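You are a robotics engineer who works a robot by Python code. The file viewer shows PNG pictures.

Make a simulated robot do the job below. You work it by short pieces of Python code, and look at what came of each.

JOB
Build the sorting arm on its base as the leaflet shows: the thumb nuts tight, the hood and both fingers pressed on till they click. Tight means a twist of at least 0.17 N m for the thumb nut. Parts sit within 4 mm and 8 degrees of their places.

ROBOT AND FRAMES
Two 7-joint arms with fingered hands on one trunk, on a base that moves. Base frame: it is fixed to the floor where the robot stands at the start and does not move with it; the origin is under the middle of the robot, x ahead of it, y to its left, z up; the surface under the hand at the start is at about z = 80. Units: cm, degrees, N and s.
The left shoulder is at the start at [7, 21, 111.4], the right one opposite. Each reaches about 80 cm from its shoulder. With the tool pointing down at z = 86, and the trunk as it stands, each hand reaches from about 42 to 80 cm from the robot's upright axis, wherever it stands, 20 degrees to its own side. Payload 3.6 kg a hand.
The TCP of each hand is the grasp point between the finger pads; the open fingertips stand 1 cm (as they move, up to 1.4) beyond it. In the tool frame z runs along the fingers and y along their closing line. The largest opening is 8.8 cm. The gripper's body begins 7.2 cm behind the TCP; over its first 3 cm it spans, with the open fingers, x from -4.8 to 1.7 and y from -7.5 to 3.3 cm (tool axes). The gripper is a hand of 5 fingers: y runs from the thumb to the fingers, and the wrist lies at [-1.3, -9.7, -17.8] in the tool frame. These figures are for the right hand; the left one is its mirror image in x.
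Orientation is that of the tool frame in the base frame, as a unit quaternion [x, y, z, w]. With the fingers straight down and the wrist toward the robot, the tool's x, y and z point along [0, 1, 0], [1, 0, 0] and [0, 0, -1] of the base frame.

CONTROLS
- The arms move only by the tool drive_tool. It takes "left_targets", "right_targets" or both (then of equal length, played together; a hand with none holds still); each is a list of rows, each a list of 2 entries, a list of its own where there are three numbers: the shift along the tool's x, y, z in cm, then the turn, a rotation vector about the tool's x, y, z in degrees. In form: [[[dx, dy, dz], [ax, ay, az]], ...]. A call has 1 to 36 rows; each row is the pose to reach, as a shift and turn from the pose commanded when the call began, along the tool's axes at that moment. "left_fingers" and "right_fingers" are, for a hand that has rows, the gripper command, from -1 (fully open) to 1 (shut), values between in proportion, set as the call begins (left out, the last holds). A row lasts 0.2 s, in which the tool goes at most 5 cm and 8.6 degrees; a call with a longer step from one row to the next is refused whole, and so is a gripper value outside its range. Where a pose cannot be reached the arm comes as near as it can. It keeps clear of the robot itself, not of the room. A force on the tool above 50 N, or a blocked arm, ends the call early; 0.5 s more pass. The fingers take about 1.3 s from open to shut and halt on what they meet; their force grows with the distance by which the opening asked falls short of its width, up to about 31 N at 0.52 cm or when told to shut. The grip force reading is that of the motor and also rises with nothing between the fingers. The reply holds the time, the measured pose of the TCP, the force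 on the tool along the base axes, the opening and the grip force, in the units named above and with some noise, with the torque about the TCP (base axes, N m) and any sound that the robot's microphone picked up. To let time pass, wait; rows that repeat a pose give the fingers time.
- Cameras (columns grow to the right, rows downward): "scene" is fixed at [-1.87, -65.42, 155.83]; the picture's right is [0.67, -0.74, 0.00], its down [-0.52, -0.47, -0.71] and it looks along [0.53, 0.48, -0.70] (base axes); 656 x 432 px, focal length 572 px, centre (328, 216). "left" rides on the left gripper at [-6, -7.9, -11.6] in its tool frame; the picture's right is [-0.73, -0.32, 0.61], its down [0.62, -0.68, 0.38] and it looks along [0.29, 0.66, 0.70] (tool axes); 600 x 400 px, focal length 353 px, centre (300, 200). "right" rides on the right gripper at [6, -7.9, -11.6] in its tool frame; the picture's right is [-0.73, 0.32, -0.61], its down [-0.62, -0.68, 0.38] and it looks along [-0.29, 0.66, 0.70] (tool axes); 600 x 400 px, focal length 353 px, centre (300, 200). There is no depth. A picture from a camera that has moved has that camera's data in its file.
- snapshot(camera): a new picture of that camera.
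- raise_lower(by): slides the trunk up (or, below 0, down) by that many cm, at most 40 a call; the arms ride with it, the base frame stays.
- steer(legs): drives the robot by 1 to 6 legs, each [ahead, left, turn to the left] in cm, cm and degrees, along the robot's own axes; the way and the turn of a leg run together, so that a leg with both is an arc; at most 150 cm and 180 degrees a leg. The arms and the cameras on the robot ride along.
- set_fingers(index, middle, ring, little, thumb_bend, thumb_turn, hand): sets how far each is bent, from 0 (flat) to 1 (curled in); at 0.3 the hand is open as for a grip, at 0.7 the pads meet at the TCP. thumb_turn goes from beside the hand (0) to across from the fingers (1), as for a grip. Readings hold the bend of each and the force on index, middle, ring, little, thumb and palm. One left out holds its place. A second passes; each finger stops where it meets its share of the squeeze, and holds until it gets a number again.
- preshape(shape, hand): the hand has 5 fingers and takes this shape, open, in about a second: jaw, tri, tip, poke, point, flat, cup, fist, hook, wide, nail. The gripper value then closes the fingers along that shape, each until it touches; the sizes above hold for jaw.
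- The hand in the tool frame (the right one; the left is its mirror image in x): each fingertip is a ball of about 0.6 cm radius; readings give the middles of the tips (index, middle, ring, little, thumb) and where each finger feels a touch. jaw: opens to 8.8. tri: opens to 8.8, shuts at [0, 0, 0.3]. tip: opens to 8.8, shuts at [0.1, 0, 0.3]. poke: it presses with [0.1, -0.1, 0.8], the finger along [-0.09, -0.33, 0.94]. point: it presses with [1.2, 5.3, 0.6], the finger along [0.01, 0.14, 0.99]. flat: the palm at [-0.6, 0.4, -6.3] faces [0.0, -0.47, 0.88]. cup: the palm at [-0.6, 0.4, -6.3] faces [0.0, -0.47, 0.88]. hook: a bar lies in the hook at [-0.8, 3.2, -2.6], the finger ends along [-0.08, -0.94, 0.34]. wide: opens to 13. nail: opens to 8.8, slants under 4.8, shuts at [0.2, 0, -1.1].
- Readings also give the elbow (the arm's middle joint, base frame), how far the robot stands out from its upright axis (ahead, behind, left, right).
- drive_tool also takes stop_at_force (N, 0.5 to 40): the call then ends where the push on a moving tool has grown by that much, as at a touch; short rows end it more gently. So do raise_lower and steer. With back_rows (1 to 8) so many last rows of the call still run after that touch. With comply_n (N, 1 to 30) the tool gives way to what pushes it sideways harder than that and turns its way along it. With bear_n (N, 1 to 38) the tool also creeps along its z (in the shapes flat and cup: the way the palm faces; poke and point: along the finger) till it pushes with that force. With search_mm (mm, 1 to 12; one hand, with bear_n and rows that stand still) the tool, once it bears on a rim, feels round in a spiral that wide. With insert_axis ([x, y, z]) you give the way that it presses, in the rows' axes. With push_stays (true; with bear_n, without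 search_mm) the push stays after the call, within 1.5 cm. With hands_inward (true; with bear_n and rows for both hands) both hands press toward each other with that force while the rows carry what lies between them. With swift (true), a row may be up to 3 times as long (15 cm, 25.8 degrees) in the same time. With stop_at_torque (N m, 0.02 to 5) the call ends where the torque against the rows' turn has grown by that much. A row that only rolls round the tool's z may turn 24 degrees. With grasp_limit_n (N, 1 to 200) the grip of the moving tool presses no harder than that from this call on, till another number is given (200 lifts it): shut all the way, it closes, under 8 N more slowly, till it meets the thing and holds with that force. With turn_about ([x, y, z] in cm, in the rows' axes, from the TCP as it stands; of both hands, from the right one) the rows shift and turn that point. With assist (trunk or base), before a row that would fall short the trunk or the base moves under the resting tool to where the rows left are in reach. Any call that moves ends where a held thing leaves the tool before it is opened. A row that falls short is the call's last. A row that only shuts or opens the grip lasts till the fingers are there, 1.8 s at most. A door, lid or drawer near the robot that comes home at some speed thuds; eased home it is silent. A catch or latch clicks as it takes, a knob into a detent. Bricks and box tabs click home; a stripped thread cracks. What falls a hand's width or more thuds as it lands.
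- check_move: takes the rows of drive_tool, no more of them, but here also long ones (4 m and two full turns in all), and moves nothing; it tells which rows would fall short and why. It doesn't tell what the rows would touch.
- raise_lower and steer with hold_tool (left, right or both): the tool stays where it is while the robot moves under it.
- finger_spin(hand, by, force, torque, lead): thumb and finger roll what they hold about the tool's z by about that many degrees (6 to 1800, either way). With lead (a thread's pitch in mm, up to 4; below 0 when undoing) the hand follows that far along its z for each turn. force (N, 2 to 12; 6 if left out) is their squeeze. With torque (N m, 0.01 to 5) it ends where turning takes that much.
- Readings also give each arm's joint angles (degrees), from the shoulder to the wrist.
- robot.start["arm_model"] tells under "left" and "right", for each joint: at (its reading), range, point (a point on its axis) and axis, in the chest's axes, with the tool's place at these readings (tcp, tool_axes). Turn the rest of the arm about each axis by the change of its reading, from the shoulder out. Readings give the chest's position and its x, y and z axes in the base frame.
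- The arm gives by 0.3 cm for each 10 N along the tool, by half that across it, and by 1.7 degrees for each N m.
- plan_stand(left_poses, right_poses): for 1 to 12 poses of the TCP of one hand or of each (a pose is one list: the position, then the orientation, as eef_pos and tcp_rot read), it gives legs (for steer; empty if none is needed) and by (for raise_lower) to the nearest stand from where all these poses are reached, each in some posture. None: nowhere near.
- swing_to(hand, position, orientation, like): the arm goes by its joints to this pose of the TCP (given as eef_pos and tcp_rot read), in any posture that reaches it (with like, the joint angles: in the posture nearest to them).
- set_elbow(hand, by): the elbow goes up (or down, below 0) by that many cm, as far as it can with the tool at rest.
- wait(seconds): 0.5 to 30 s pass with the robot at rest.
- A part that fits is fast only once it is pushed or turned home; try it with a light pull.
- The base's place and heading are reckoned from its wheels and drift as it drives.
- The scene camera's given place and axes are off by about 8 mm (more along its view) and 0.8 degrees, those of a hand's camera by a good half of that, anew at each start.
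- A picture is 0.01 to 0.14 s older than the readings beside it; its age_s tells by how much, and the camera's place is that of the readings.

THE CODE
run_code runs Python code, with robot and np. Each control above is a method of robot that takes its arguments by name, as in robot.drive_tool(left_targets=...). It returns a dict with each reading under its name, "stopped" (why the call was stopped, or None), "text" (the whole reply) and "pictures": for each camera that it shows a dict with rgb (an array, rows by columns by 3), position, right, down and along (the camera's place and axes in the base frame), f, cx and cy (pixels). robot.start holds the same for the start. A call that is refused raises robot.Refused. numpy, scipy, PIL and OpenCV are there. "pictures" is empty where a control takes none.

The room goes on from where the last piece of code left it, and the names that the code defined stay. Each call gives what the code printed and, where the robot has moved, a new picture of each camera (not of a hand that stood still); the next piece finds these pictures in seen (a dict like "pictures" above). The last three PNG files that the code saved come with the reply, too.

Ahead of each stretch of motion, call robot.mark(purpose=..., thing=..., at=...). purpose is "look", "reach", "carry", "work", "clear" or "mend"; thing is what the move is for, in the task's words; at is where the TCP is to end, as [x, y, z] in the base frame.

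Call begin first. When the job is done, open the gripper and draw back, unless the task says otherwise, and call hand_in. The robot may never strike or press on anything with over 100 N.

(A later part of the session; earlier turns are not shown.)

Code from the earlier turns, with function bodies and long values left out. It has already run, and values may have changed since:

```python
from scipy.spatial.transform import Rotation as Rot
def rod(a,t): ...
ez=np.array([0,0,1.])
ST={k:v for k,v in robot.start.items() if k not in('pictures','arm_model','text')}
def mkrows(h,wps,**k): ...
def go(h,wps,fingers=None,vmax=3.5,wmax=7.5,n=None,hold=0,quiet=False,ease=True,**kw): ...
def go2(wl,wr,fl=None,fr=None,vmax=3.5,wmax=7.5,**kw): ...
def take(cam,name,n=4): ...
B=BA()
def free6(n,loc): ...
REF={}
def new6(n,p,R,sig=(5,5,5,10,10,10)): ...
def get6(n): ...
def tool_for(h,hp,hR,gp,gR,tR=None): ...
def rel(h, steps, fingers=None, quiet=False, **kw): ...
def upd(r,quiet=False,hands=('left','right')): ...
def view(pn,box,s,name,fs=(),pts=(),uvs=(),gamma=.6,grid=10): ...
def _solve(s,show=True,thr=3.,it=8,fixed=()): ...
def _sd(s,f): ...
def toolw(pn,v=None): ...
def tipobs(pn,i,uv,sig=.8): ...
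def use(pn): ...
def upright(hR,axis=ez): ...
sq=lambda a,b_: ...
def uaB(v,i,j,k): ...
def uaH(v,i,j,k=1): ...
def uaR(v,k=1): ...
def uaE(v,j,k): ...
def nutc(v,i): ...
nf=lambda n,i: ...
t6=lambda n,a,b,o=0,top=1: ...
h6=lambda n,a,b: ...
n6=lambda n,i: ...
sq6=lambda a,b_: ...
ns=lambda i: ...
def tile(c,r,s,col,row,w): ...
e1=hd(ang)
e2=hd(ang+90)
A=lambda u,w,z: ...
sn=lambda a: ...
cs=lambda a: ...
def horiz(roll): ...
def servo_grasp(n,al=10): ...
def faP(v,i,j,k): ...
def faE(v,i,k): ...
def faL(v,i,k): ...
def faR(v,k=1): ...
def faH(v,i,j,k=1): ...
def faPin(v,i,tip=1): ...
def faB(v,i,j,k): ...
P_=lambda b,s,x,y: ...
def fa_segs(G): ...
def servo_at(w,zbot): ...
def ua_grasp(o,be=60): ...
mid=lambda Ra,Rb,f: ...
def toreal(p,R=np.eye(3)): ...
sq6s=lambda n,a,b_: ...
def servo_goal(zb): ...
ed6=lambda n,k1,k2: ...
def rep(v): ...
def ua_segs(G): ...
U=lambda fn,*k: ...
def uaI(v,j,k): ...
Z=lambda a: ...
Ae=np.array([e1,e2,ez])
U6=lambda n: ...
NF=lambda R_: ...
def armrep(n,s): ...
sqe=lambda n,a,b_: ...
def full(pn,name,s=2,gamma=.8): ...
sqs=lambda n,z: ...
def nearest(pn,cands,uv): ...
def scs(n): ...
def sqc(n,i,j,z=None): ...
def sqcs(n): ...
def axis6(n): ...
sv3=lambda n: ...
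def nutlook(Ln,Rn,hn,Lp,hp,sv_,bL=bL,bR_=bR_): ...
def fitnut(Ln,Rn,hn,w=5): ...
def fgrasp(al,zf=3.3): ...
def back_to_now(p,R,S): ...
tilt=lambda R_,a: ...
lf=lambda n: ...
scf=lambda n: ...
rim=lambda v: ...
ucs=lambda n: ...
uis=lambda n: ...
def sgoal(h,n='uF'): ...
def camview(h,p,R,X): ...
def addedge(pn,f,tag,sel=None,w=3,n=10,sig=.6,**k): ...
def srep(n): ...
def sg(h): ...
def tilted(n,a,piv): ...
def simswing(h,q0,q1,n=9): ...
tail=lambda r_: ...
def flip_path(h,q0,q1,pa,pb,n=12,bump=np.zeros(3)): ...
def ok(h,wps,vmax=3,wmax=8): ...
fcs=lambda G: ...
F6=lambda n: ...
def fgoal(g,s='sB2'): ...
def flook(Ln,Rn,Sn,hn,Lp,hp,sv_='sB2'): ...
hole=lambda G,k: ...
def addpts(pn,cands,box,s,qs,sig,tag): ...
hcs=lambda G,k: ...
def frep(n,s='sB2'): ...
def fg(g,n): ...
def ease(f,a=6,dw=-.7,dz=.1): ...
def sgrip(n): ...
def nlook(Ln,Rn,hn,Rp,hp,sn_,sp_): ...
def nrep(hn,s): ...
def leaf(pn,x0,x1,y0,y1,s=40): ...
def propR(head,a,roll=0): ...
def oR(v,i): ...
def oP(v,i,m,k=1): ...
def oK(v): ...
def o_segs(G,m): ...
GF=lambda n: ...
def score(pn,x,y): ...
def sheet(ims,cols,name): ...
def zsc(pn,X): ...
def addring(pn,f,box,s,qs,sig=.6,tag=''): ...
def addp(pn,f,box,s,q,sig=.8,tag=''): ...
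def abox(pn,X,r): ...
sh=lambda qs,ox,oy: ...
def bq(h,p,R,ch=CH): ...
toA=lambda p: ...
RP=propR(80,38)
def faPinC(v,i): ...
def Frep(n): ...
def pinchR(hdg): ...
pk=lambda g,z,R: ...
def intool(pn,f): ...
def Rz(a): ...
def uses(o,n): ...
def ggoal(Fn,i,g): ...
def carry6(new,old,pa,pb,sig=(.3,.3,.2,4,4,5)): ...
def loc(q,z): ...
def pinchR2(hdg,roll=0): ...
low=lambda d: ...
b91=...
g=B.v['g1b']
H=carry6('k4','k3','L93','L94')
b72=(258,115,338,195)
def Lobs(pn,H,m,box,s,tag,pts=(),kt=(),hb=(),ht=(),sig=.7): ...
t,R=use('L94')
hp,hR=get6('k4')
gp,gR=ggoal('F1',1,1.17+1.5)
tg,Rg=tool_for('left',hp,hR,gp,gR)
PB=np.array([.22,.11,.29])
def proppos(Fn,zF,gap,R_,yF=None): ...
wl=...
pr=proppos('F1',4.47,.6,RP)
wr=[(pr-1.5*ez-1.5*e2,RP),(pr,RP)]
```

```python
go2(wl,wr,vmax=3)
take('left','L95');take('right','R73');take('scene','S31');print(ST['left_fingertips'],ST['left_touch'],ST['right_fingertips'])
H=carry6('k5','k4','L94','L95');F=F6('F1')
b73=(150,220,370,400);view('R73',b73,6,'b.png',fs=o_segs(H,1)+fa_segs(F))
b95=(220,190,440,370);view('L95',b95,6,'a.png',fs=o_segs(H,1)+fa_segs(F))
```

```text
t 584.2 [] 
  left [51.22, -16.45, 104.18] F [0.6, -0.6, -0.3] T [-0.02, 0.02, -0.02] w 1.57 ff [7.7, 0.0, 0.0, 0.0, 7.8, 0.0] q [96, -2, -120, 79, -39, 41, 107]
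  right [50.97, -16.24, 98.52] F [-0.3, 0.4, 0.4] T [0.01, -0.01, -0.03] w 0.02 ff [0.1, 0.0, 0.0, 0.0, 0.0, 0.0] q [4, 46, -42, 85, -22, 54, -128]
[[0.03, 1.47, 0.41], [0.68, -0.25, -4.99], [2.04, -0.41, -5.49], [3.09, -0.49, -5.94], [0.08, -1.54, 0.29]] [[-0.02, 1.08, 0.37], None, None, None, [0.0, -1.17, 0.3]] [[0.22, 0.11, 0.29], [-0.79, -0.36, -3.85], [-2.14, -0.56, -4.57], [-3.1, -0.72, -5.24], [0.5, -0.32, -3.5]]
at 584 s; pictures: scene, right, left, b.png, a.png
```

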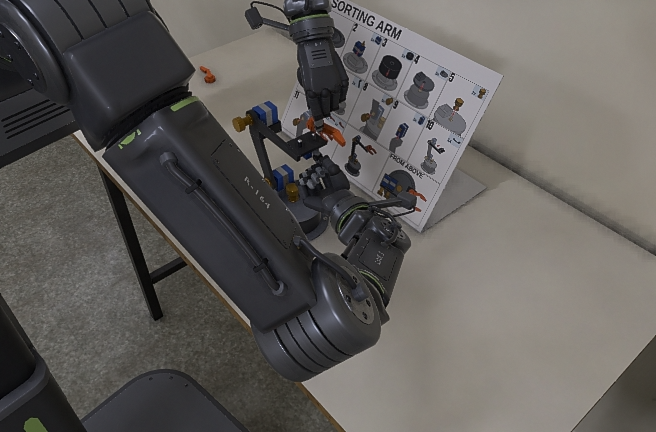

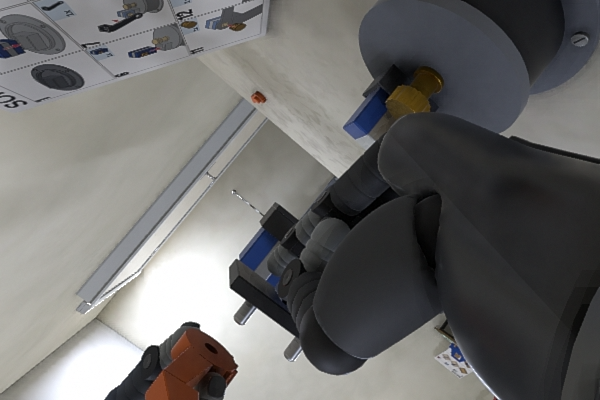

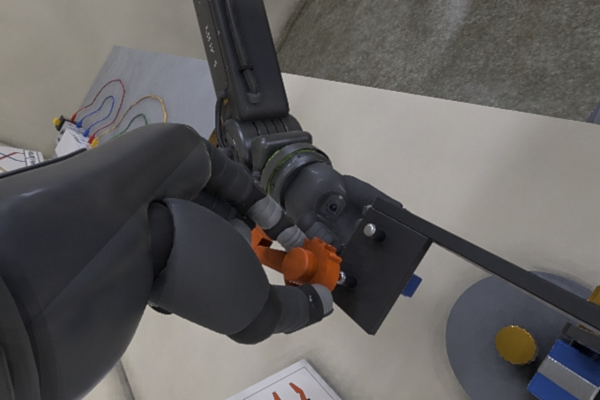

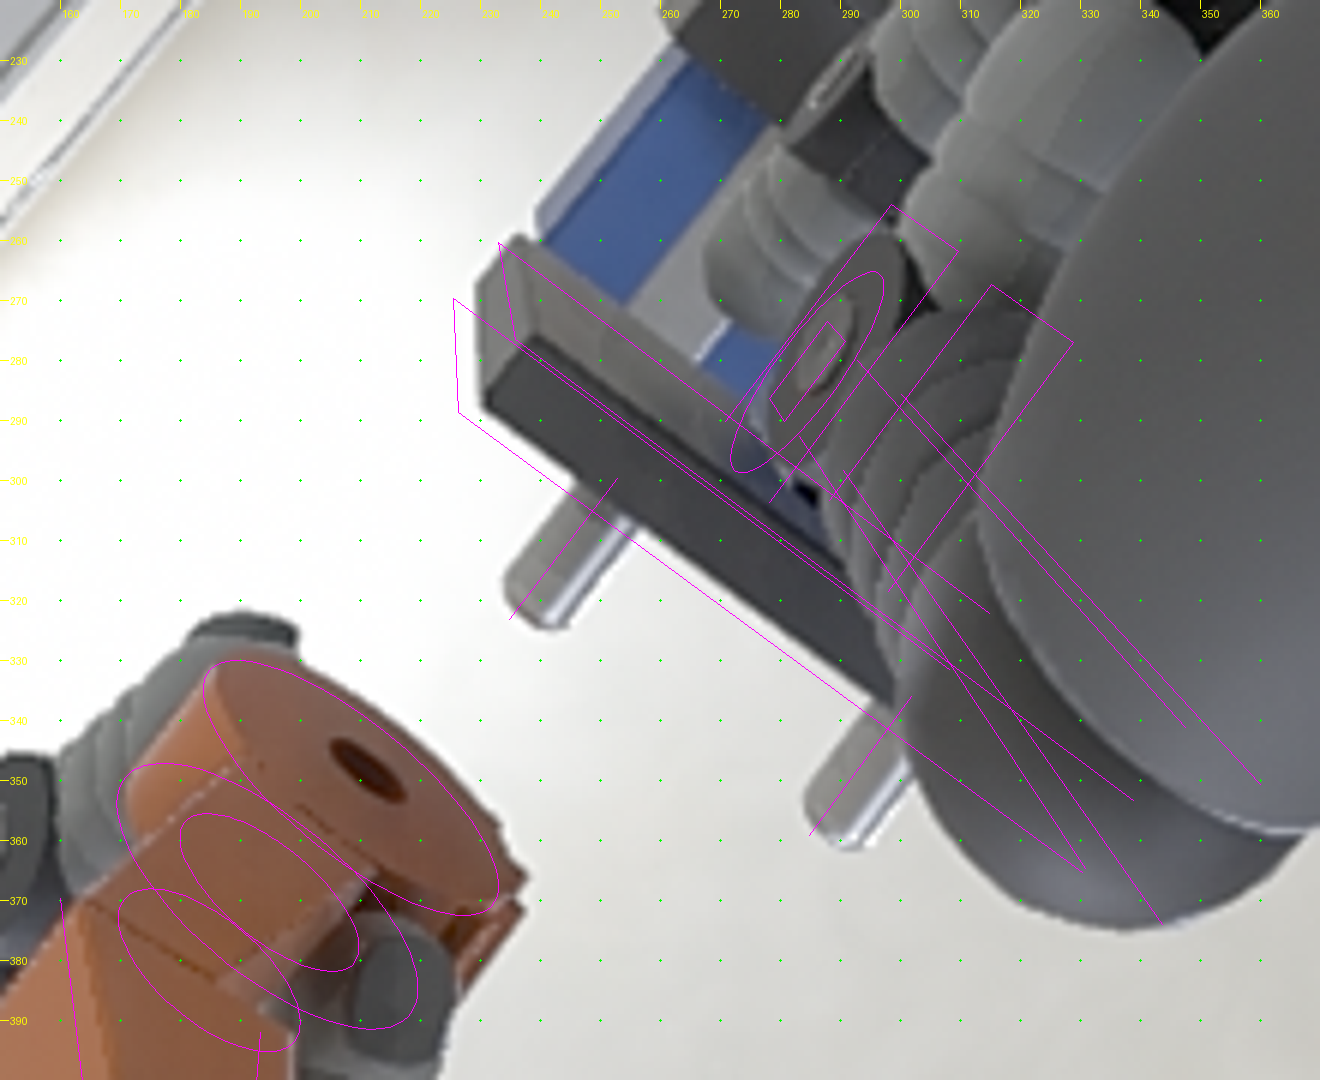

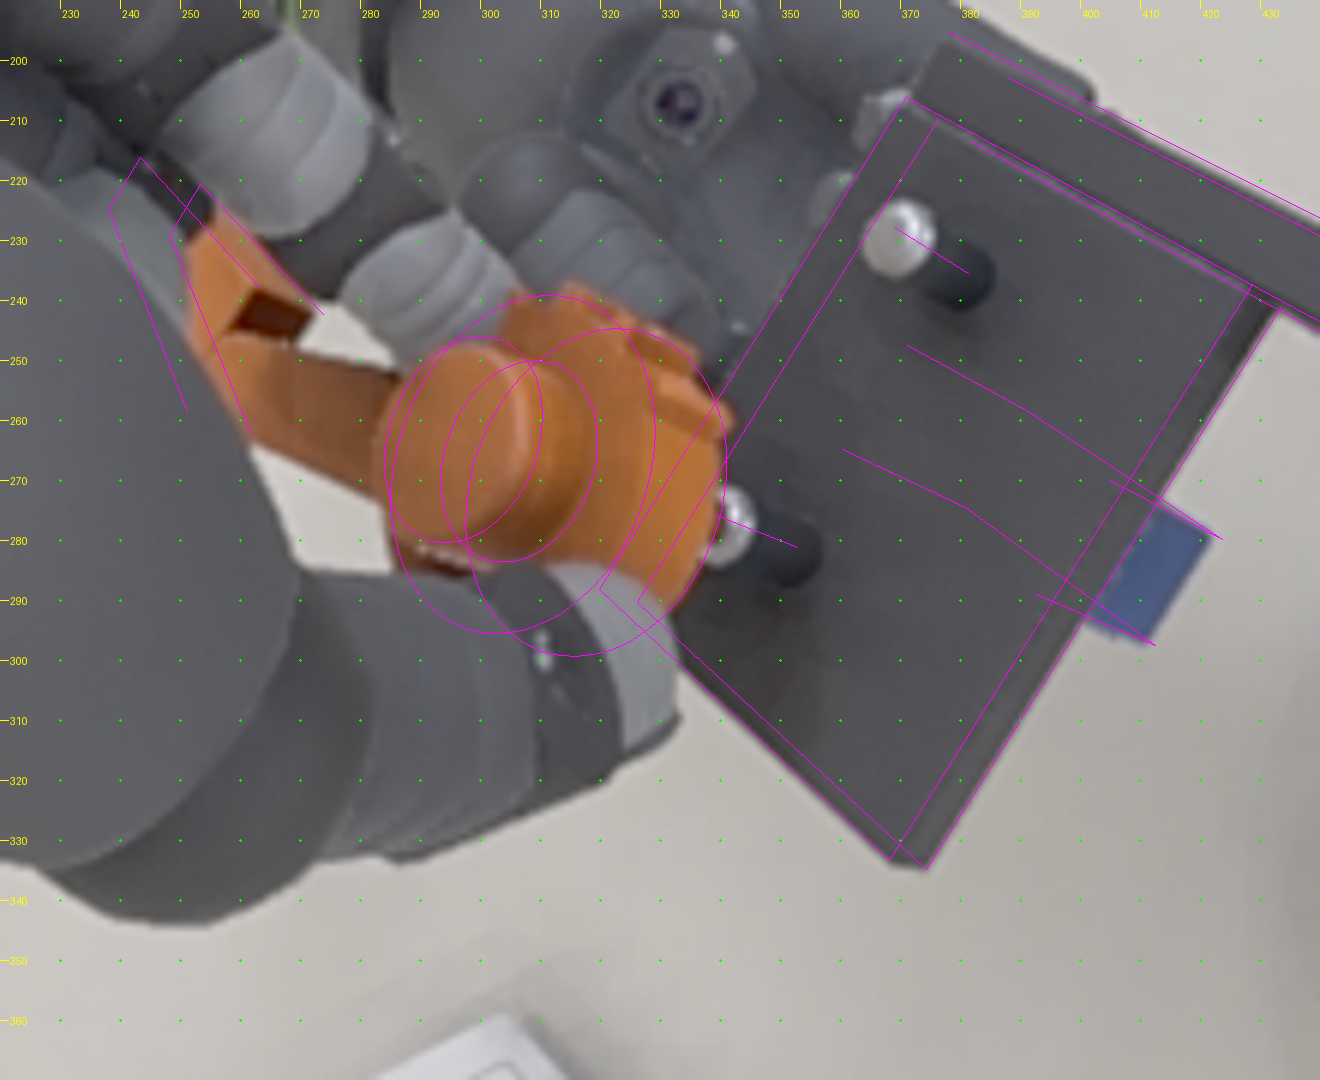

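```python
def oO(v): return [0,0,0]
def Fobs(pn,F,box,s,tag,P=(),C=(),Bs=(),sig=.6):
    for i,j,k,q in P: addp(pn,F(faP,i,j,k),box,s,q,sig,tag)
    for i,q in C: addp(pn,F(faPinC,i),box,s,q,sig,tag)
    for i,q in Bs: addp(pn,F(faPin,i,0),box,s,q,sig*1.5,tag)
Fobs('R73',F,b73,6,'F1',[(0,0,2,(520,233)),(0,1,2,(533,335)),(1,1,2,(483,408)),(1,0,2,(474,282))],[(1,(547,585)),(0,(848,805))])
Fobs('L95',F,b95,6,'F1',[(1,0,2,(890,863)),(0,0,2,(928,870)),(0,0,1,(1281,308)),(1,1,1,(912,92))],[(0,(900,239)),(1,(718,525))],[(0,(960,277)),(1,(788,552))])
addp('R73',H(oO),b73,6,(368,771),.4,'k5')
Lobs('R73',H,1,b73,6,'k5',[(0,0,(78,898)),(1,0,(293,1035))],[],[(217,675),(250,652),(320,675),(400,730),(470,795)],[(128,790),(135,835)])
Lobs('L95',H,1,b95,6,'k5',[(1,1,(255,290)),(1,0,(314,313))],[(378,460),(395,520),(435,543),(490,520),(527,450),(525,380),(485,343),(425,360)],[(722,470),(712,540),(683,595)],[(385,510),(396,565)])
B.solve(show=['k5','F1','fp','fa','og'],thr=5.5)
def R6(n,v): return Rot.from_rotvec(np.radians(v[n][3:])).as_matrix()@REF[n]
def krep(kn,Fn,i):
    def f(v):
        RF_=R6(Fn,v);Rg=np.stack([RF_[:,1],RF_[:,2],RF_[:,0]],1)
        return np.r_[Rg.T@(v[kn][:3]-F6(Fn)(faPin,i,0)(v)),np.degrees(Rot.from_matrix(Rg.T@R6(kn,v)).as_rotvec())]
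    m,s=B.est(f);print('hole - pin base (fwd,far,up), rot',m.round(2),s.round(2));return m
def ballF(pn,Fn):
    def f(v):
        t,R=toolw(pn,v);return R6(Fn,v).T@(t+R@PB-v[Fn][:3])
    m,s=B.est(f);print('prop ball in forearm frame (up,fwd,far)',m.round(2),s.round(2));return m
krep('k5','F1',1);ballF('R73','F1');Frep('F1')
view('R73',b73,6,'b.png',fs=o_segs(H,1)+fa_segs(F),pts=[H(oO)]);view('L95',b95,6,'a.png',fs=o_segs(H,1)+fa_segs(F))
view('S31',(280,100,370,180),12,'c.png',fs=o_segs(H,1)+fa_segs(F))
```

```text
k5 [ 51.49 -15.96 103.07  -0.09  -0.61  -0.9 ] +- [0.04 0.05 0.04 0.26 0.64 0.46]
F1 [ 48.9   -3.97 100.27   2.42  -0.95  -0.4 ] +- [0.06 0.06 0.07 0.3  0.23 0.24]
fp [11.21  1.72  4.44  1.79] +- [0.04 0.01 0.01 0.02]
fa [12.73  9.01  0.04  0.58  5.85  0.56  0.67  1.49] +- [0.04 0.04 0.02 0.02 0.01 0.01 0.01 0.01]
og [1.24 0.87 0.74 1.49] +- [0.01 0.02 0.   0.01]
rms 0.73 [('R0', 'ua', [3.3, -2.2]), ('L71', 'hF4', [5.4, -0.8])]
hole - pin base (fwd,far,up), rot [ 0.04  0.2   2.67  0.78  0.48 -0.73] [0.04 0.02 0.03 0.66 0.41 0.49]
prop ball in forearm frame (up,fwd,far) [-1.18 11.33  4.58] [0.02 0.07 0.03]
F1 pin tips [[-1.81, -4.87, 101.58], [0.9, -4.99, 101.6]] up axis [-0.01 -0.04  1.  ] fwd [-0.04 -1.   -0.04]
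at 584 s; pictures: b.png, a.png, c.png
```

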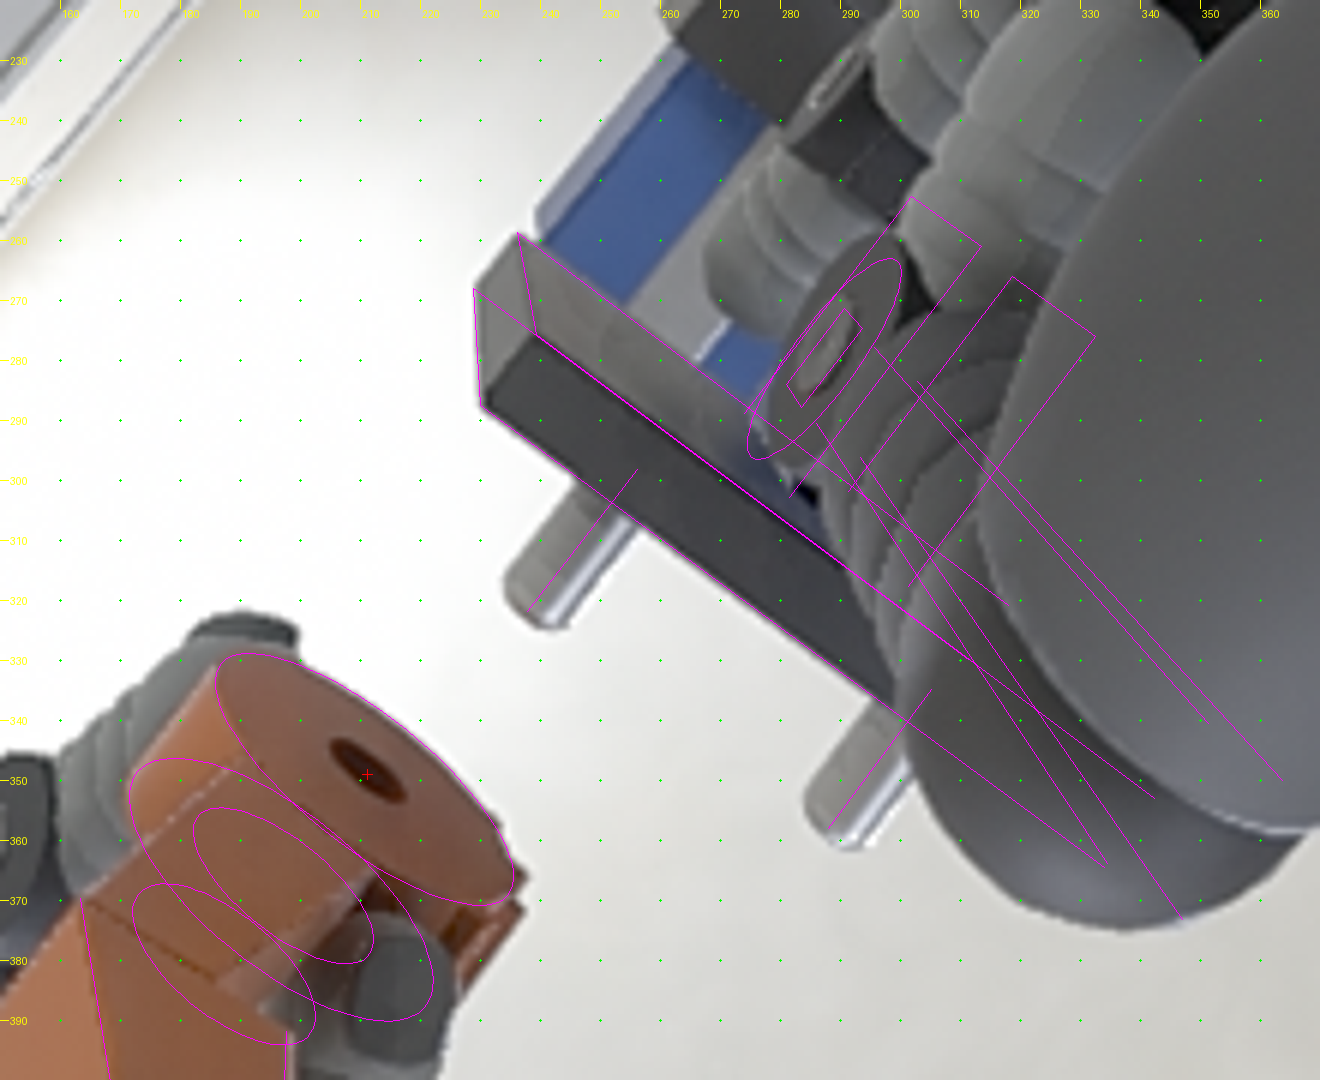

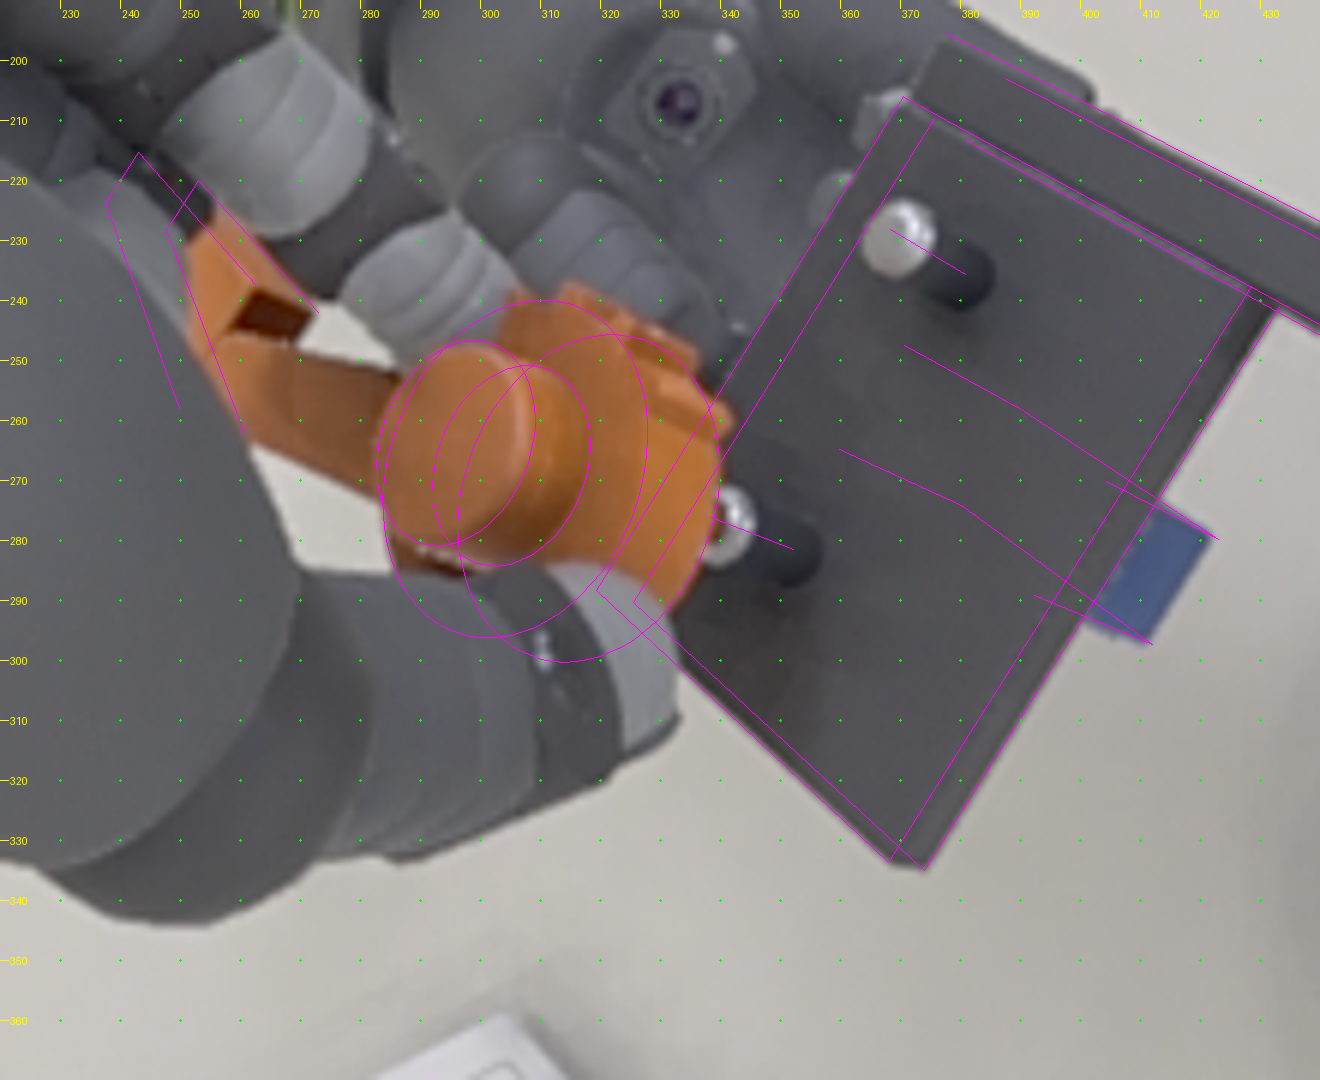

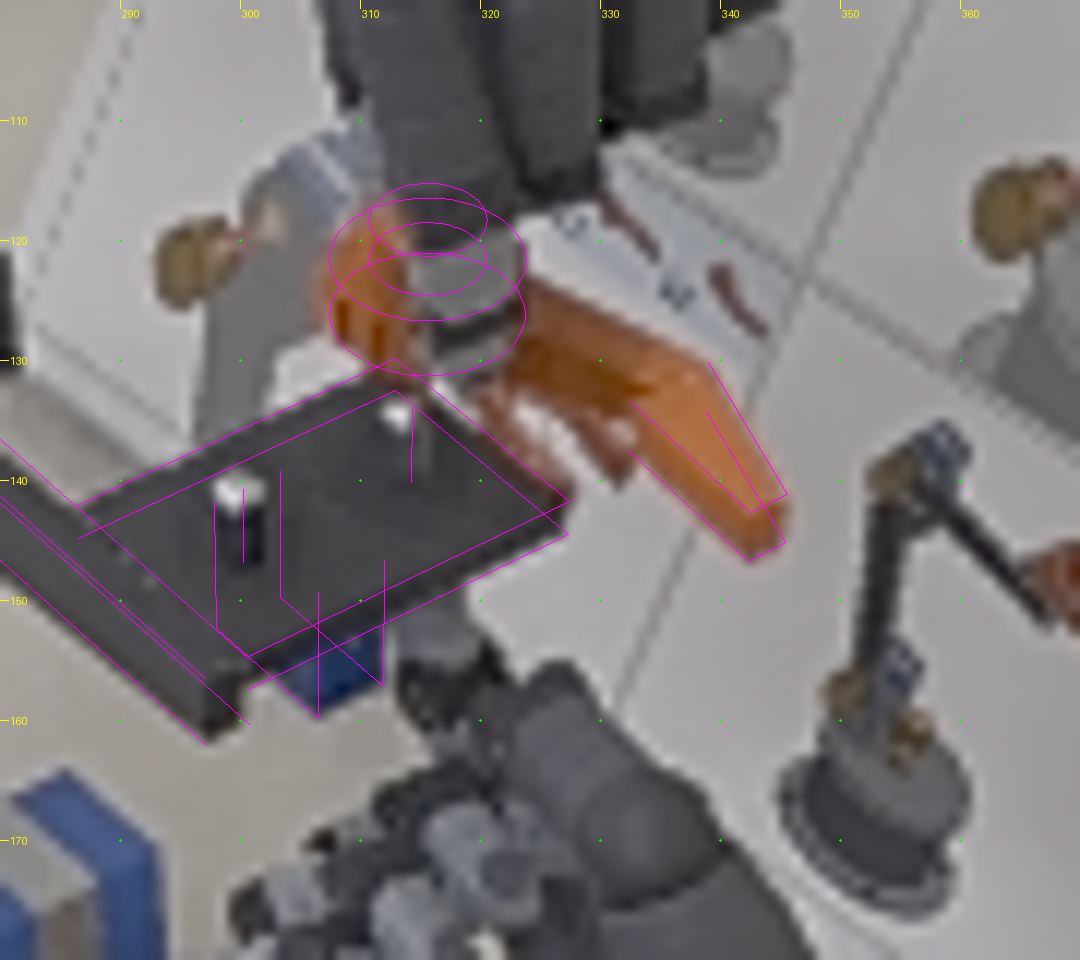

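```python
t,R=use('L95');hp,hR=get6('k5');gp,gR=ggoal('F1',1,1.9);gR=rod(e1,np.radians(-1.5))@gR
tg,Rg=tool_for('left',hp,hR,gp+.07*e2,gR)
tr,Rr=use('R73');pF,RF=get6('F1');pr=pF+RF@np.array([.04-.6+.3,11.15,4.46])-Rr@PB
print(Ae@(tg-t),Ae@(pr-tr))
robot.mark(purpose='carry',thing='first finger',at=tg.round(1).tolist())
upd(robot.drive_tool(left_targets=mkrows('left',[(tg,Rg)],n=5),right_targets=mkrows('right',[(pr,Rr)],n=5)))
def kk(Ln,Rn,kn,Fn,Lp,kp,Fp,m=1,Fshift=(0,0,0)):
    take('left',Ln);take('right',Rn)
    H=carry6(kn,kp,Lp,Ln,sig=(.2,.2,.2,2,2,2));p,R=get6(Fp);new6(Fn,p+np.array(Fshift),R,sig=(.3,.3,.3,3,2,2));F=F6(Fn)
    view(Rn,bRr,8,'b.png',fs=o_segs(H,m)+fa_segs(F),pts=[H(oO)]);view(Ln,b95,6,'a.png',fs=o_segs(H,m)+fa_segs(F))
    print(ST['left_fingertips'][0],ST['left_fingertips'][4],ST['left_touch'],ST['right_fingertips'][0],ST['right_touch'] if 'right_touch' in ST else None)
    return H,F
bRr=(170,240,330,380)
H,F=kk('L96','R74','k6','F2','L95','k5','F1')
```

```text
[-0.17  0.18 -0.76] [-0.12  0.15  0.92]
t 586.0 [] 
  left [51.08, -16.21, 103.37] F [-0.4, 0.1, 1.0] T [-0.02, 0.01, 0.0] w 1.51 ff [7.9, 0.1, 0.1, 0.0, 7.9, 0.0] q [94, 0, -119, 80, -39, 40, 106]
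  right [50.84, -16.0, 99.44] F [0.6, -0.4, 0.0] T [0.01, -0.02, -0.02] w 0.02 ff [0.2, 0.1, 0.0, 0.0, 0.0, 0.0] q [4, 48, -41, 87, -22, 52, -127]
[0.03, 1.47, 0.41] [-0.03, -1.59, 0.38] [[0.02, 1.09, 0.39], None, None, None, [0.01, -1.24, 0.28]] [0.22, 0.11, 0.29] [[0.03, 1.32, 0.29], None, None, None, [-0.05, -1.05, 0.3]]
at 586 s; pictures: scene, right, left, b.png, a.png
```

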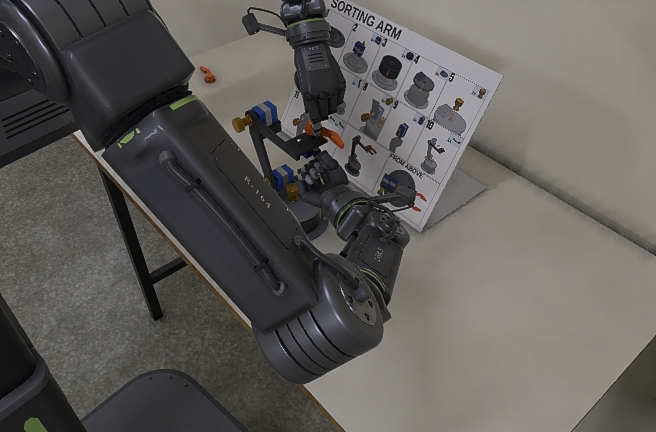

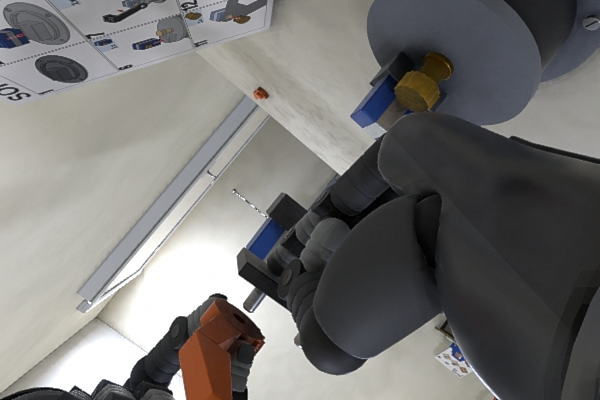

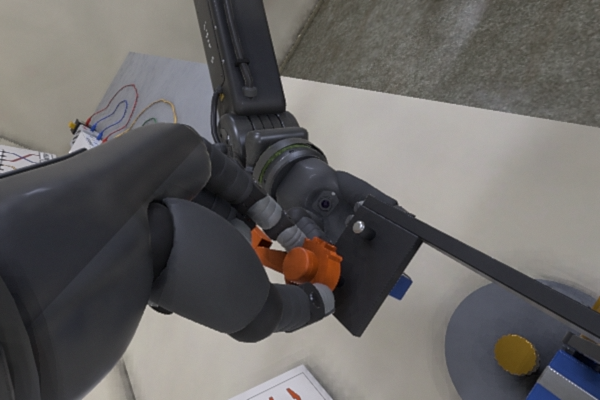

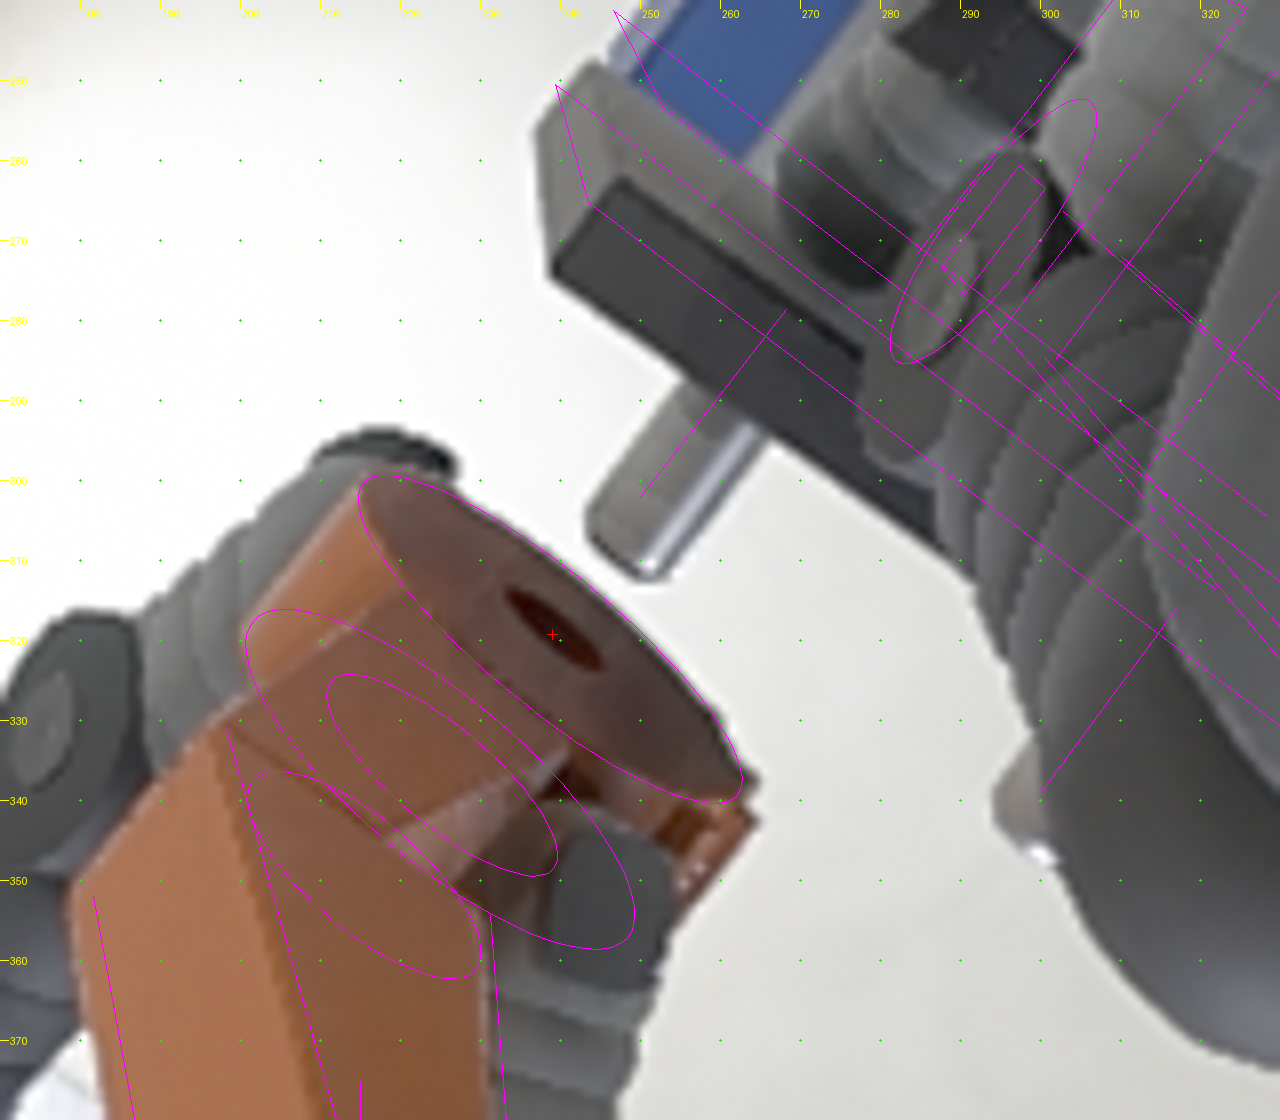

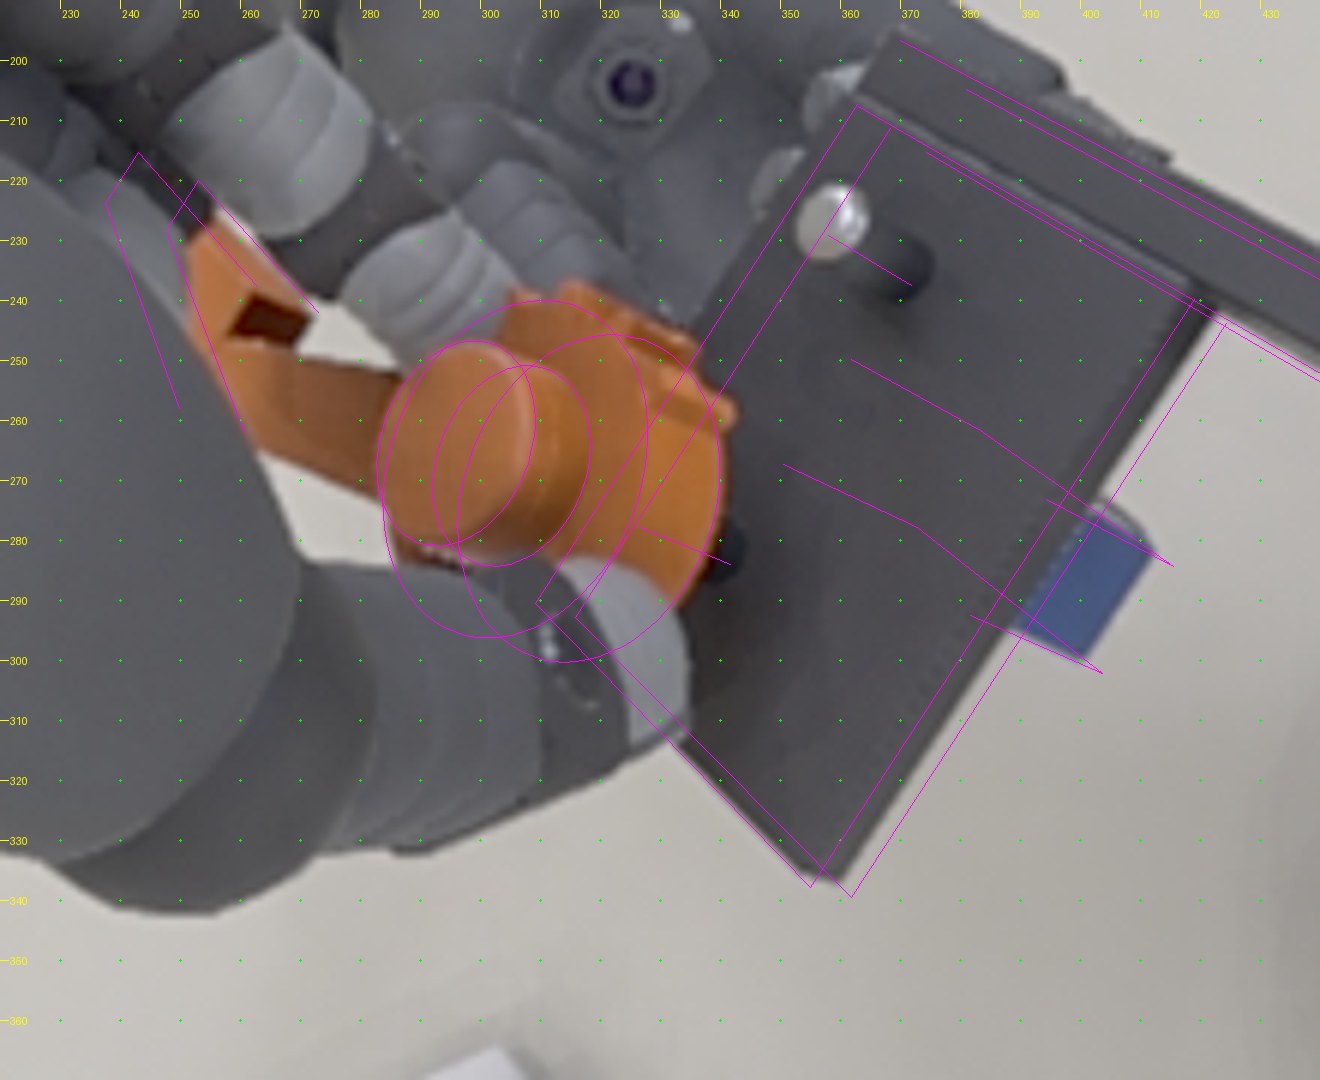

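```python
Fobs('R74',F,bRr,8,'F2',[(0,0,2,(594,60)),(0,1,2,(622,175)),(1,1,2,(550,275)),(1,0,2,(532,130))]);Fobs('R74',F,bRr,8,'F2',C=[(1,(640,528))],sig=.35)
Fobs('L96',F,b95,6,'F2',[(1,0,2,(805,876)),(0,0,2,(840,883)),(0,0,1,(1216,315))],[(0,(835,223))],[(0,(900,268))])
addp('R74',H(oO),bRr,8,(553,628),.35,'k6')
Lobs('R74',H,1,bRr,8,'k6',[(0,0,(210,722)),(0,1,(68,893)),(1,0,(484,912))],[],[(362,485),(400,472),(480,505),(580,570),(670,650),(720,715),(745,775)],[(240,630)])
Lobs('L96',H,1,b95,6,'k6',[(1,1,(255,294)),(1,0,(314,315))],[(380,460),(397,520),(438,543),(492,520),(532,450),(530,380),(488,342),(428,360)],[(726,470),(716,540),(685,598)],[(386,510),(398,562)])
B.solve(show=['k6','F2','oa'],thr=5.5)
krep('k6','F2',1);ballF('R74','F2');Frep('F2')
view('R74',bRr,8,'b.png',fs=o_segs(H,1)+fa_segs(F),pts=[H(oO)]);view('L96',b95,6,'a.png',fs=o_segs(H,1)+fa_segs(F))
```

```text
k6 [ 51.24 -15.9  102.34  -0.43  -0.42   0.67] +- [0.06 0.07 0.06 0.25 0.54 0.43]
F2 [ 48.78  -3.99 100.28  -1.25  -0.6    0.2 ] +- [0.08 0.07 0.1  0.37 0.5  0.31]
oa [3.62 1.67 3.64 0.41 6.18 0.29 0.87 0.78] +- [0.03 0.03 0.02 0.02 0.02 0.03 0.04 0.01]
rms 0.73 [('R0', 'ua', [3.3, -2.2]), ('L71', 'hF4', [5.3, -0.7])]
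hole - pin base (fwd,far,up), rot [ 0.07  0.04  1.65 -0.29 -0.93  0.35] [0.04 0.02 0.02 0.71 0.45 0.5 ]
prop ball in forearm frame (up,fwd,far) [-0.53 11.1   4.47] [0.03 0.08 0.03]
F2 pin tips [[-1.91, -4.88, 101.85], [0.8, -4.98, 101.9]] up axis [-0.02 -0.02  1.  ] fwd [-0.04 -1.   -0.02]
at 586 s; pictures: b.png, a.png
```

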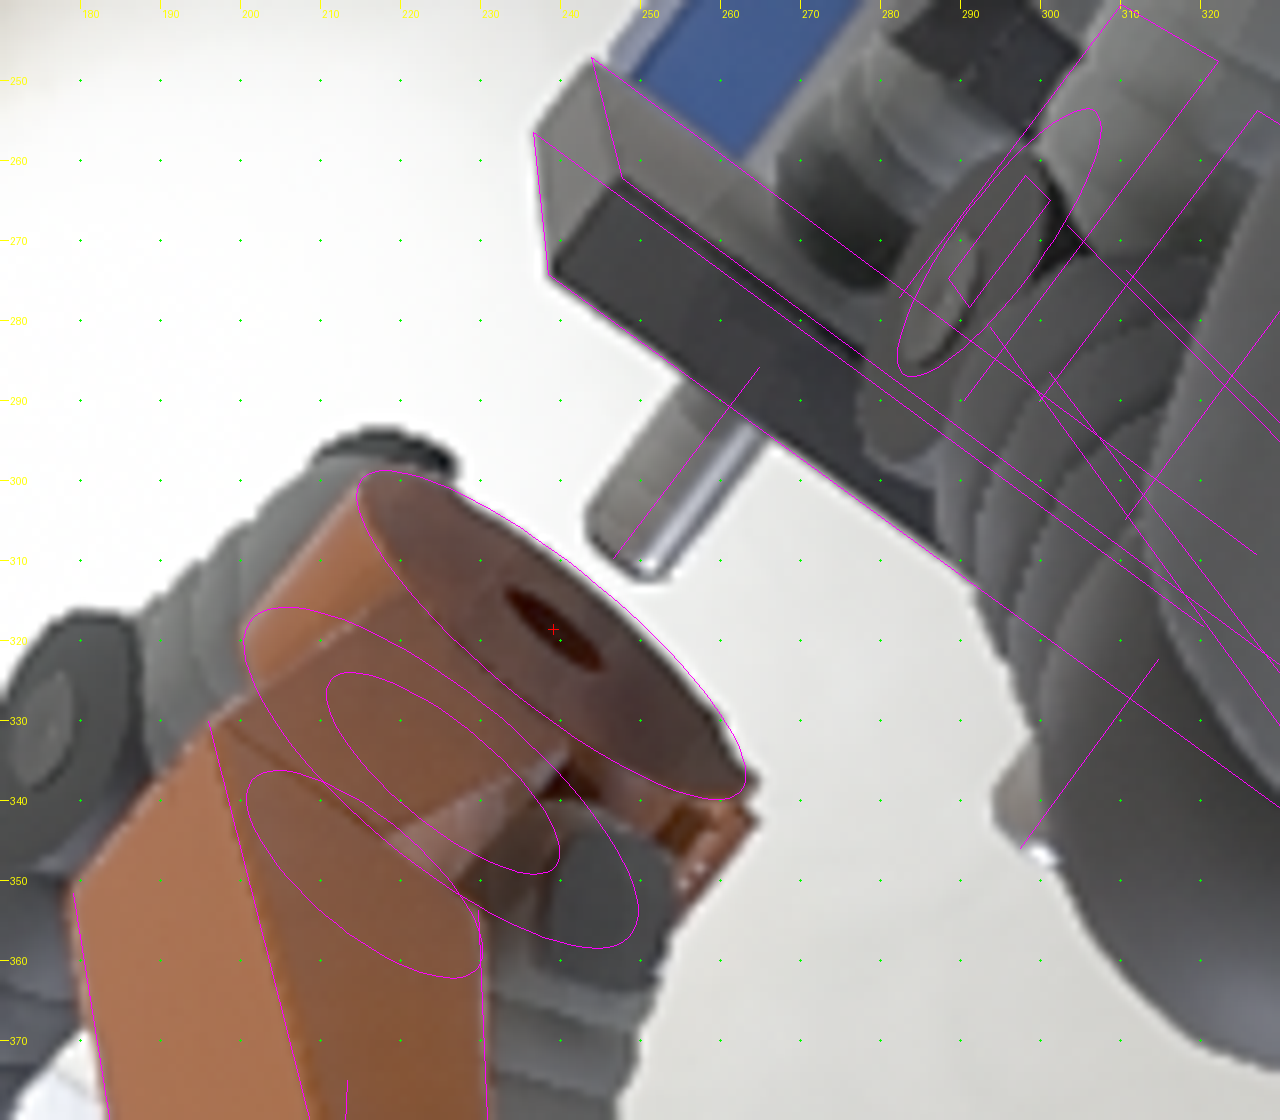

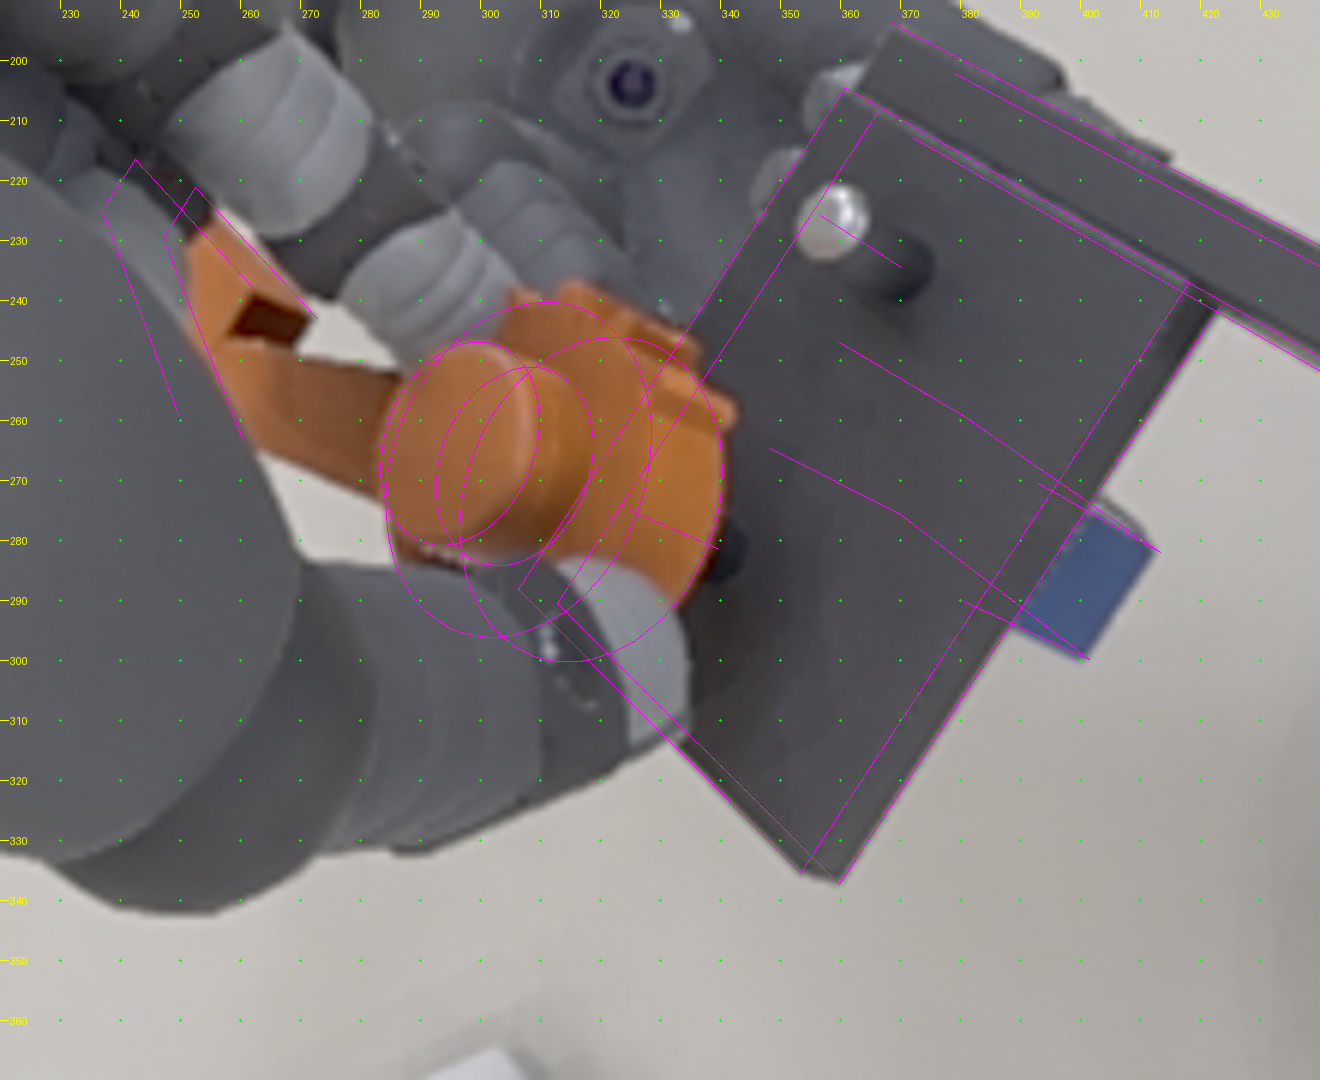

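```python
t,R=use('L96');hp,hR=get6('k6')
wl=[tool_for('left',hp,hR,*ggoal('F2',1,g_)) for g_ in(1.45,0.0)]
robot.mark(purpose='work',thing='first finger',at=wl[-1][0].round(1).tolist())
go('left',wl,vmax=.13,ease=False,stop_at_force=2.5);print('right F',ST['right_force'],ST['right_finger forces'])
H,F=kk('L97','R75','k7','F3','L96','k6','F2');krep('k7','F3',1)
```

```text
t 589.0 [] 
  left [50.96, -16.09, 101.77] F [-0.2, 0.0, 1.5] T [0.01, 0.0, 0.05] w 1.51 ff [7.8, 0.1, 0.0, 0.0, 8.0, 0.1] q [93, -1, -121, 78, -40, 40, 105]
right F [-0.1, -0.2, -1.1] [1.4, 0.0, 0.1, 0.1, 0.1, 0.0]
[0.03, 1.47, 0.41] [-0.03, -1.59, 0.38] [[0.0, 1.1, 0.4], None, None, None, [0.0, -1.22, 0.3]] [0.2, -0.01, 0.31] [[0.2, -0.29, 0.53], None, None, None, None]
hole - pin base (fwd,far,up), rot [-0.14  0.02 -0.08 -0.07  0.37 -0.09] [0.04 0.01 0.02 0.   0.   0.  ]
at 589 s; pictures: scene, left, b.png, a.png
```

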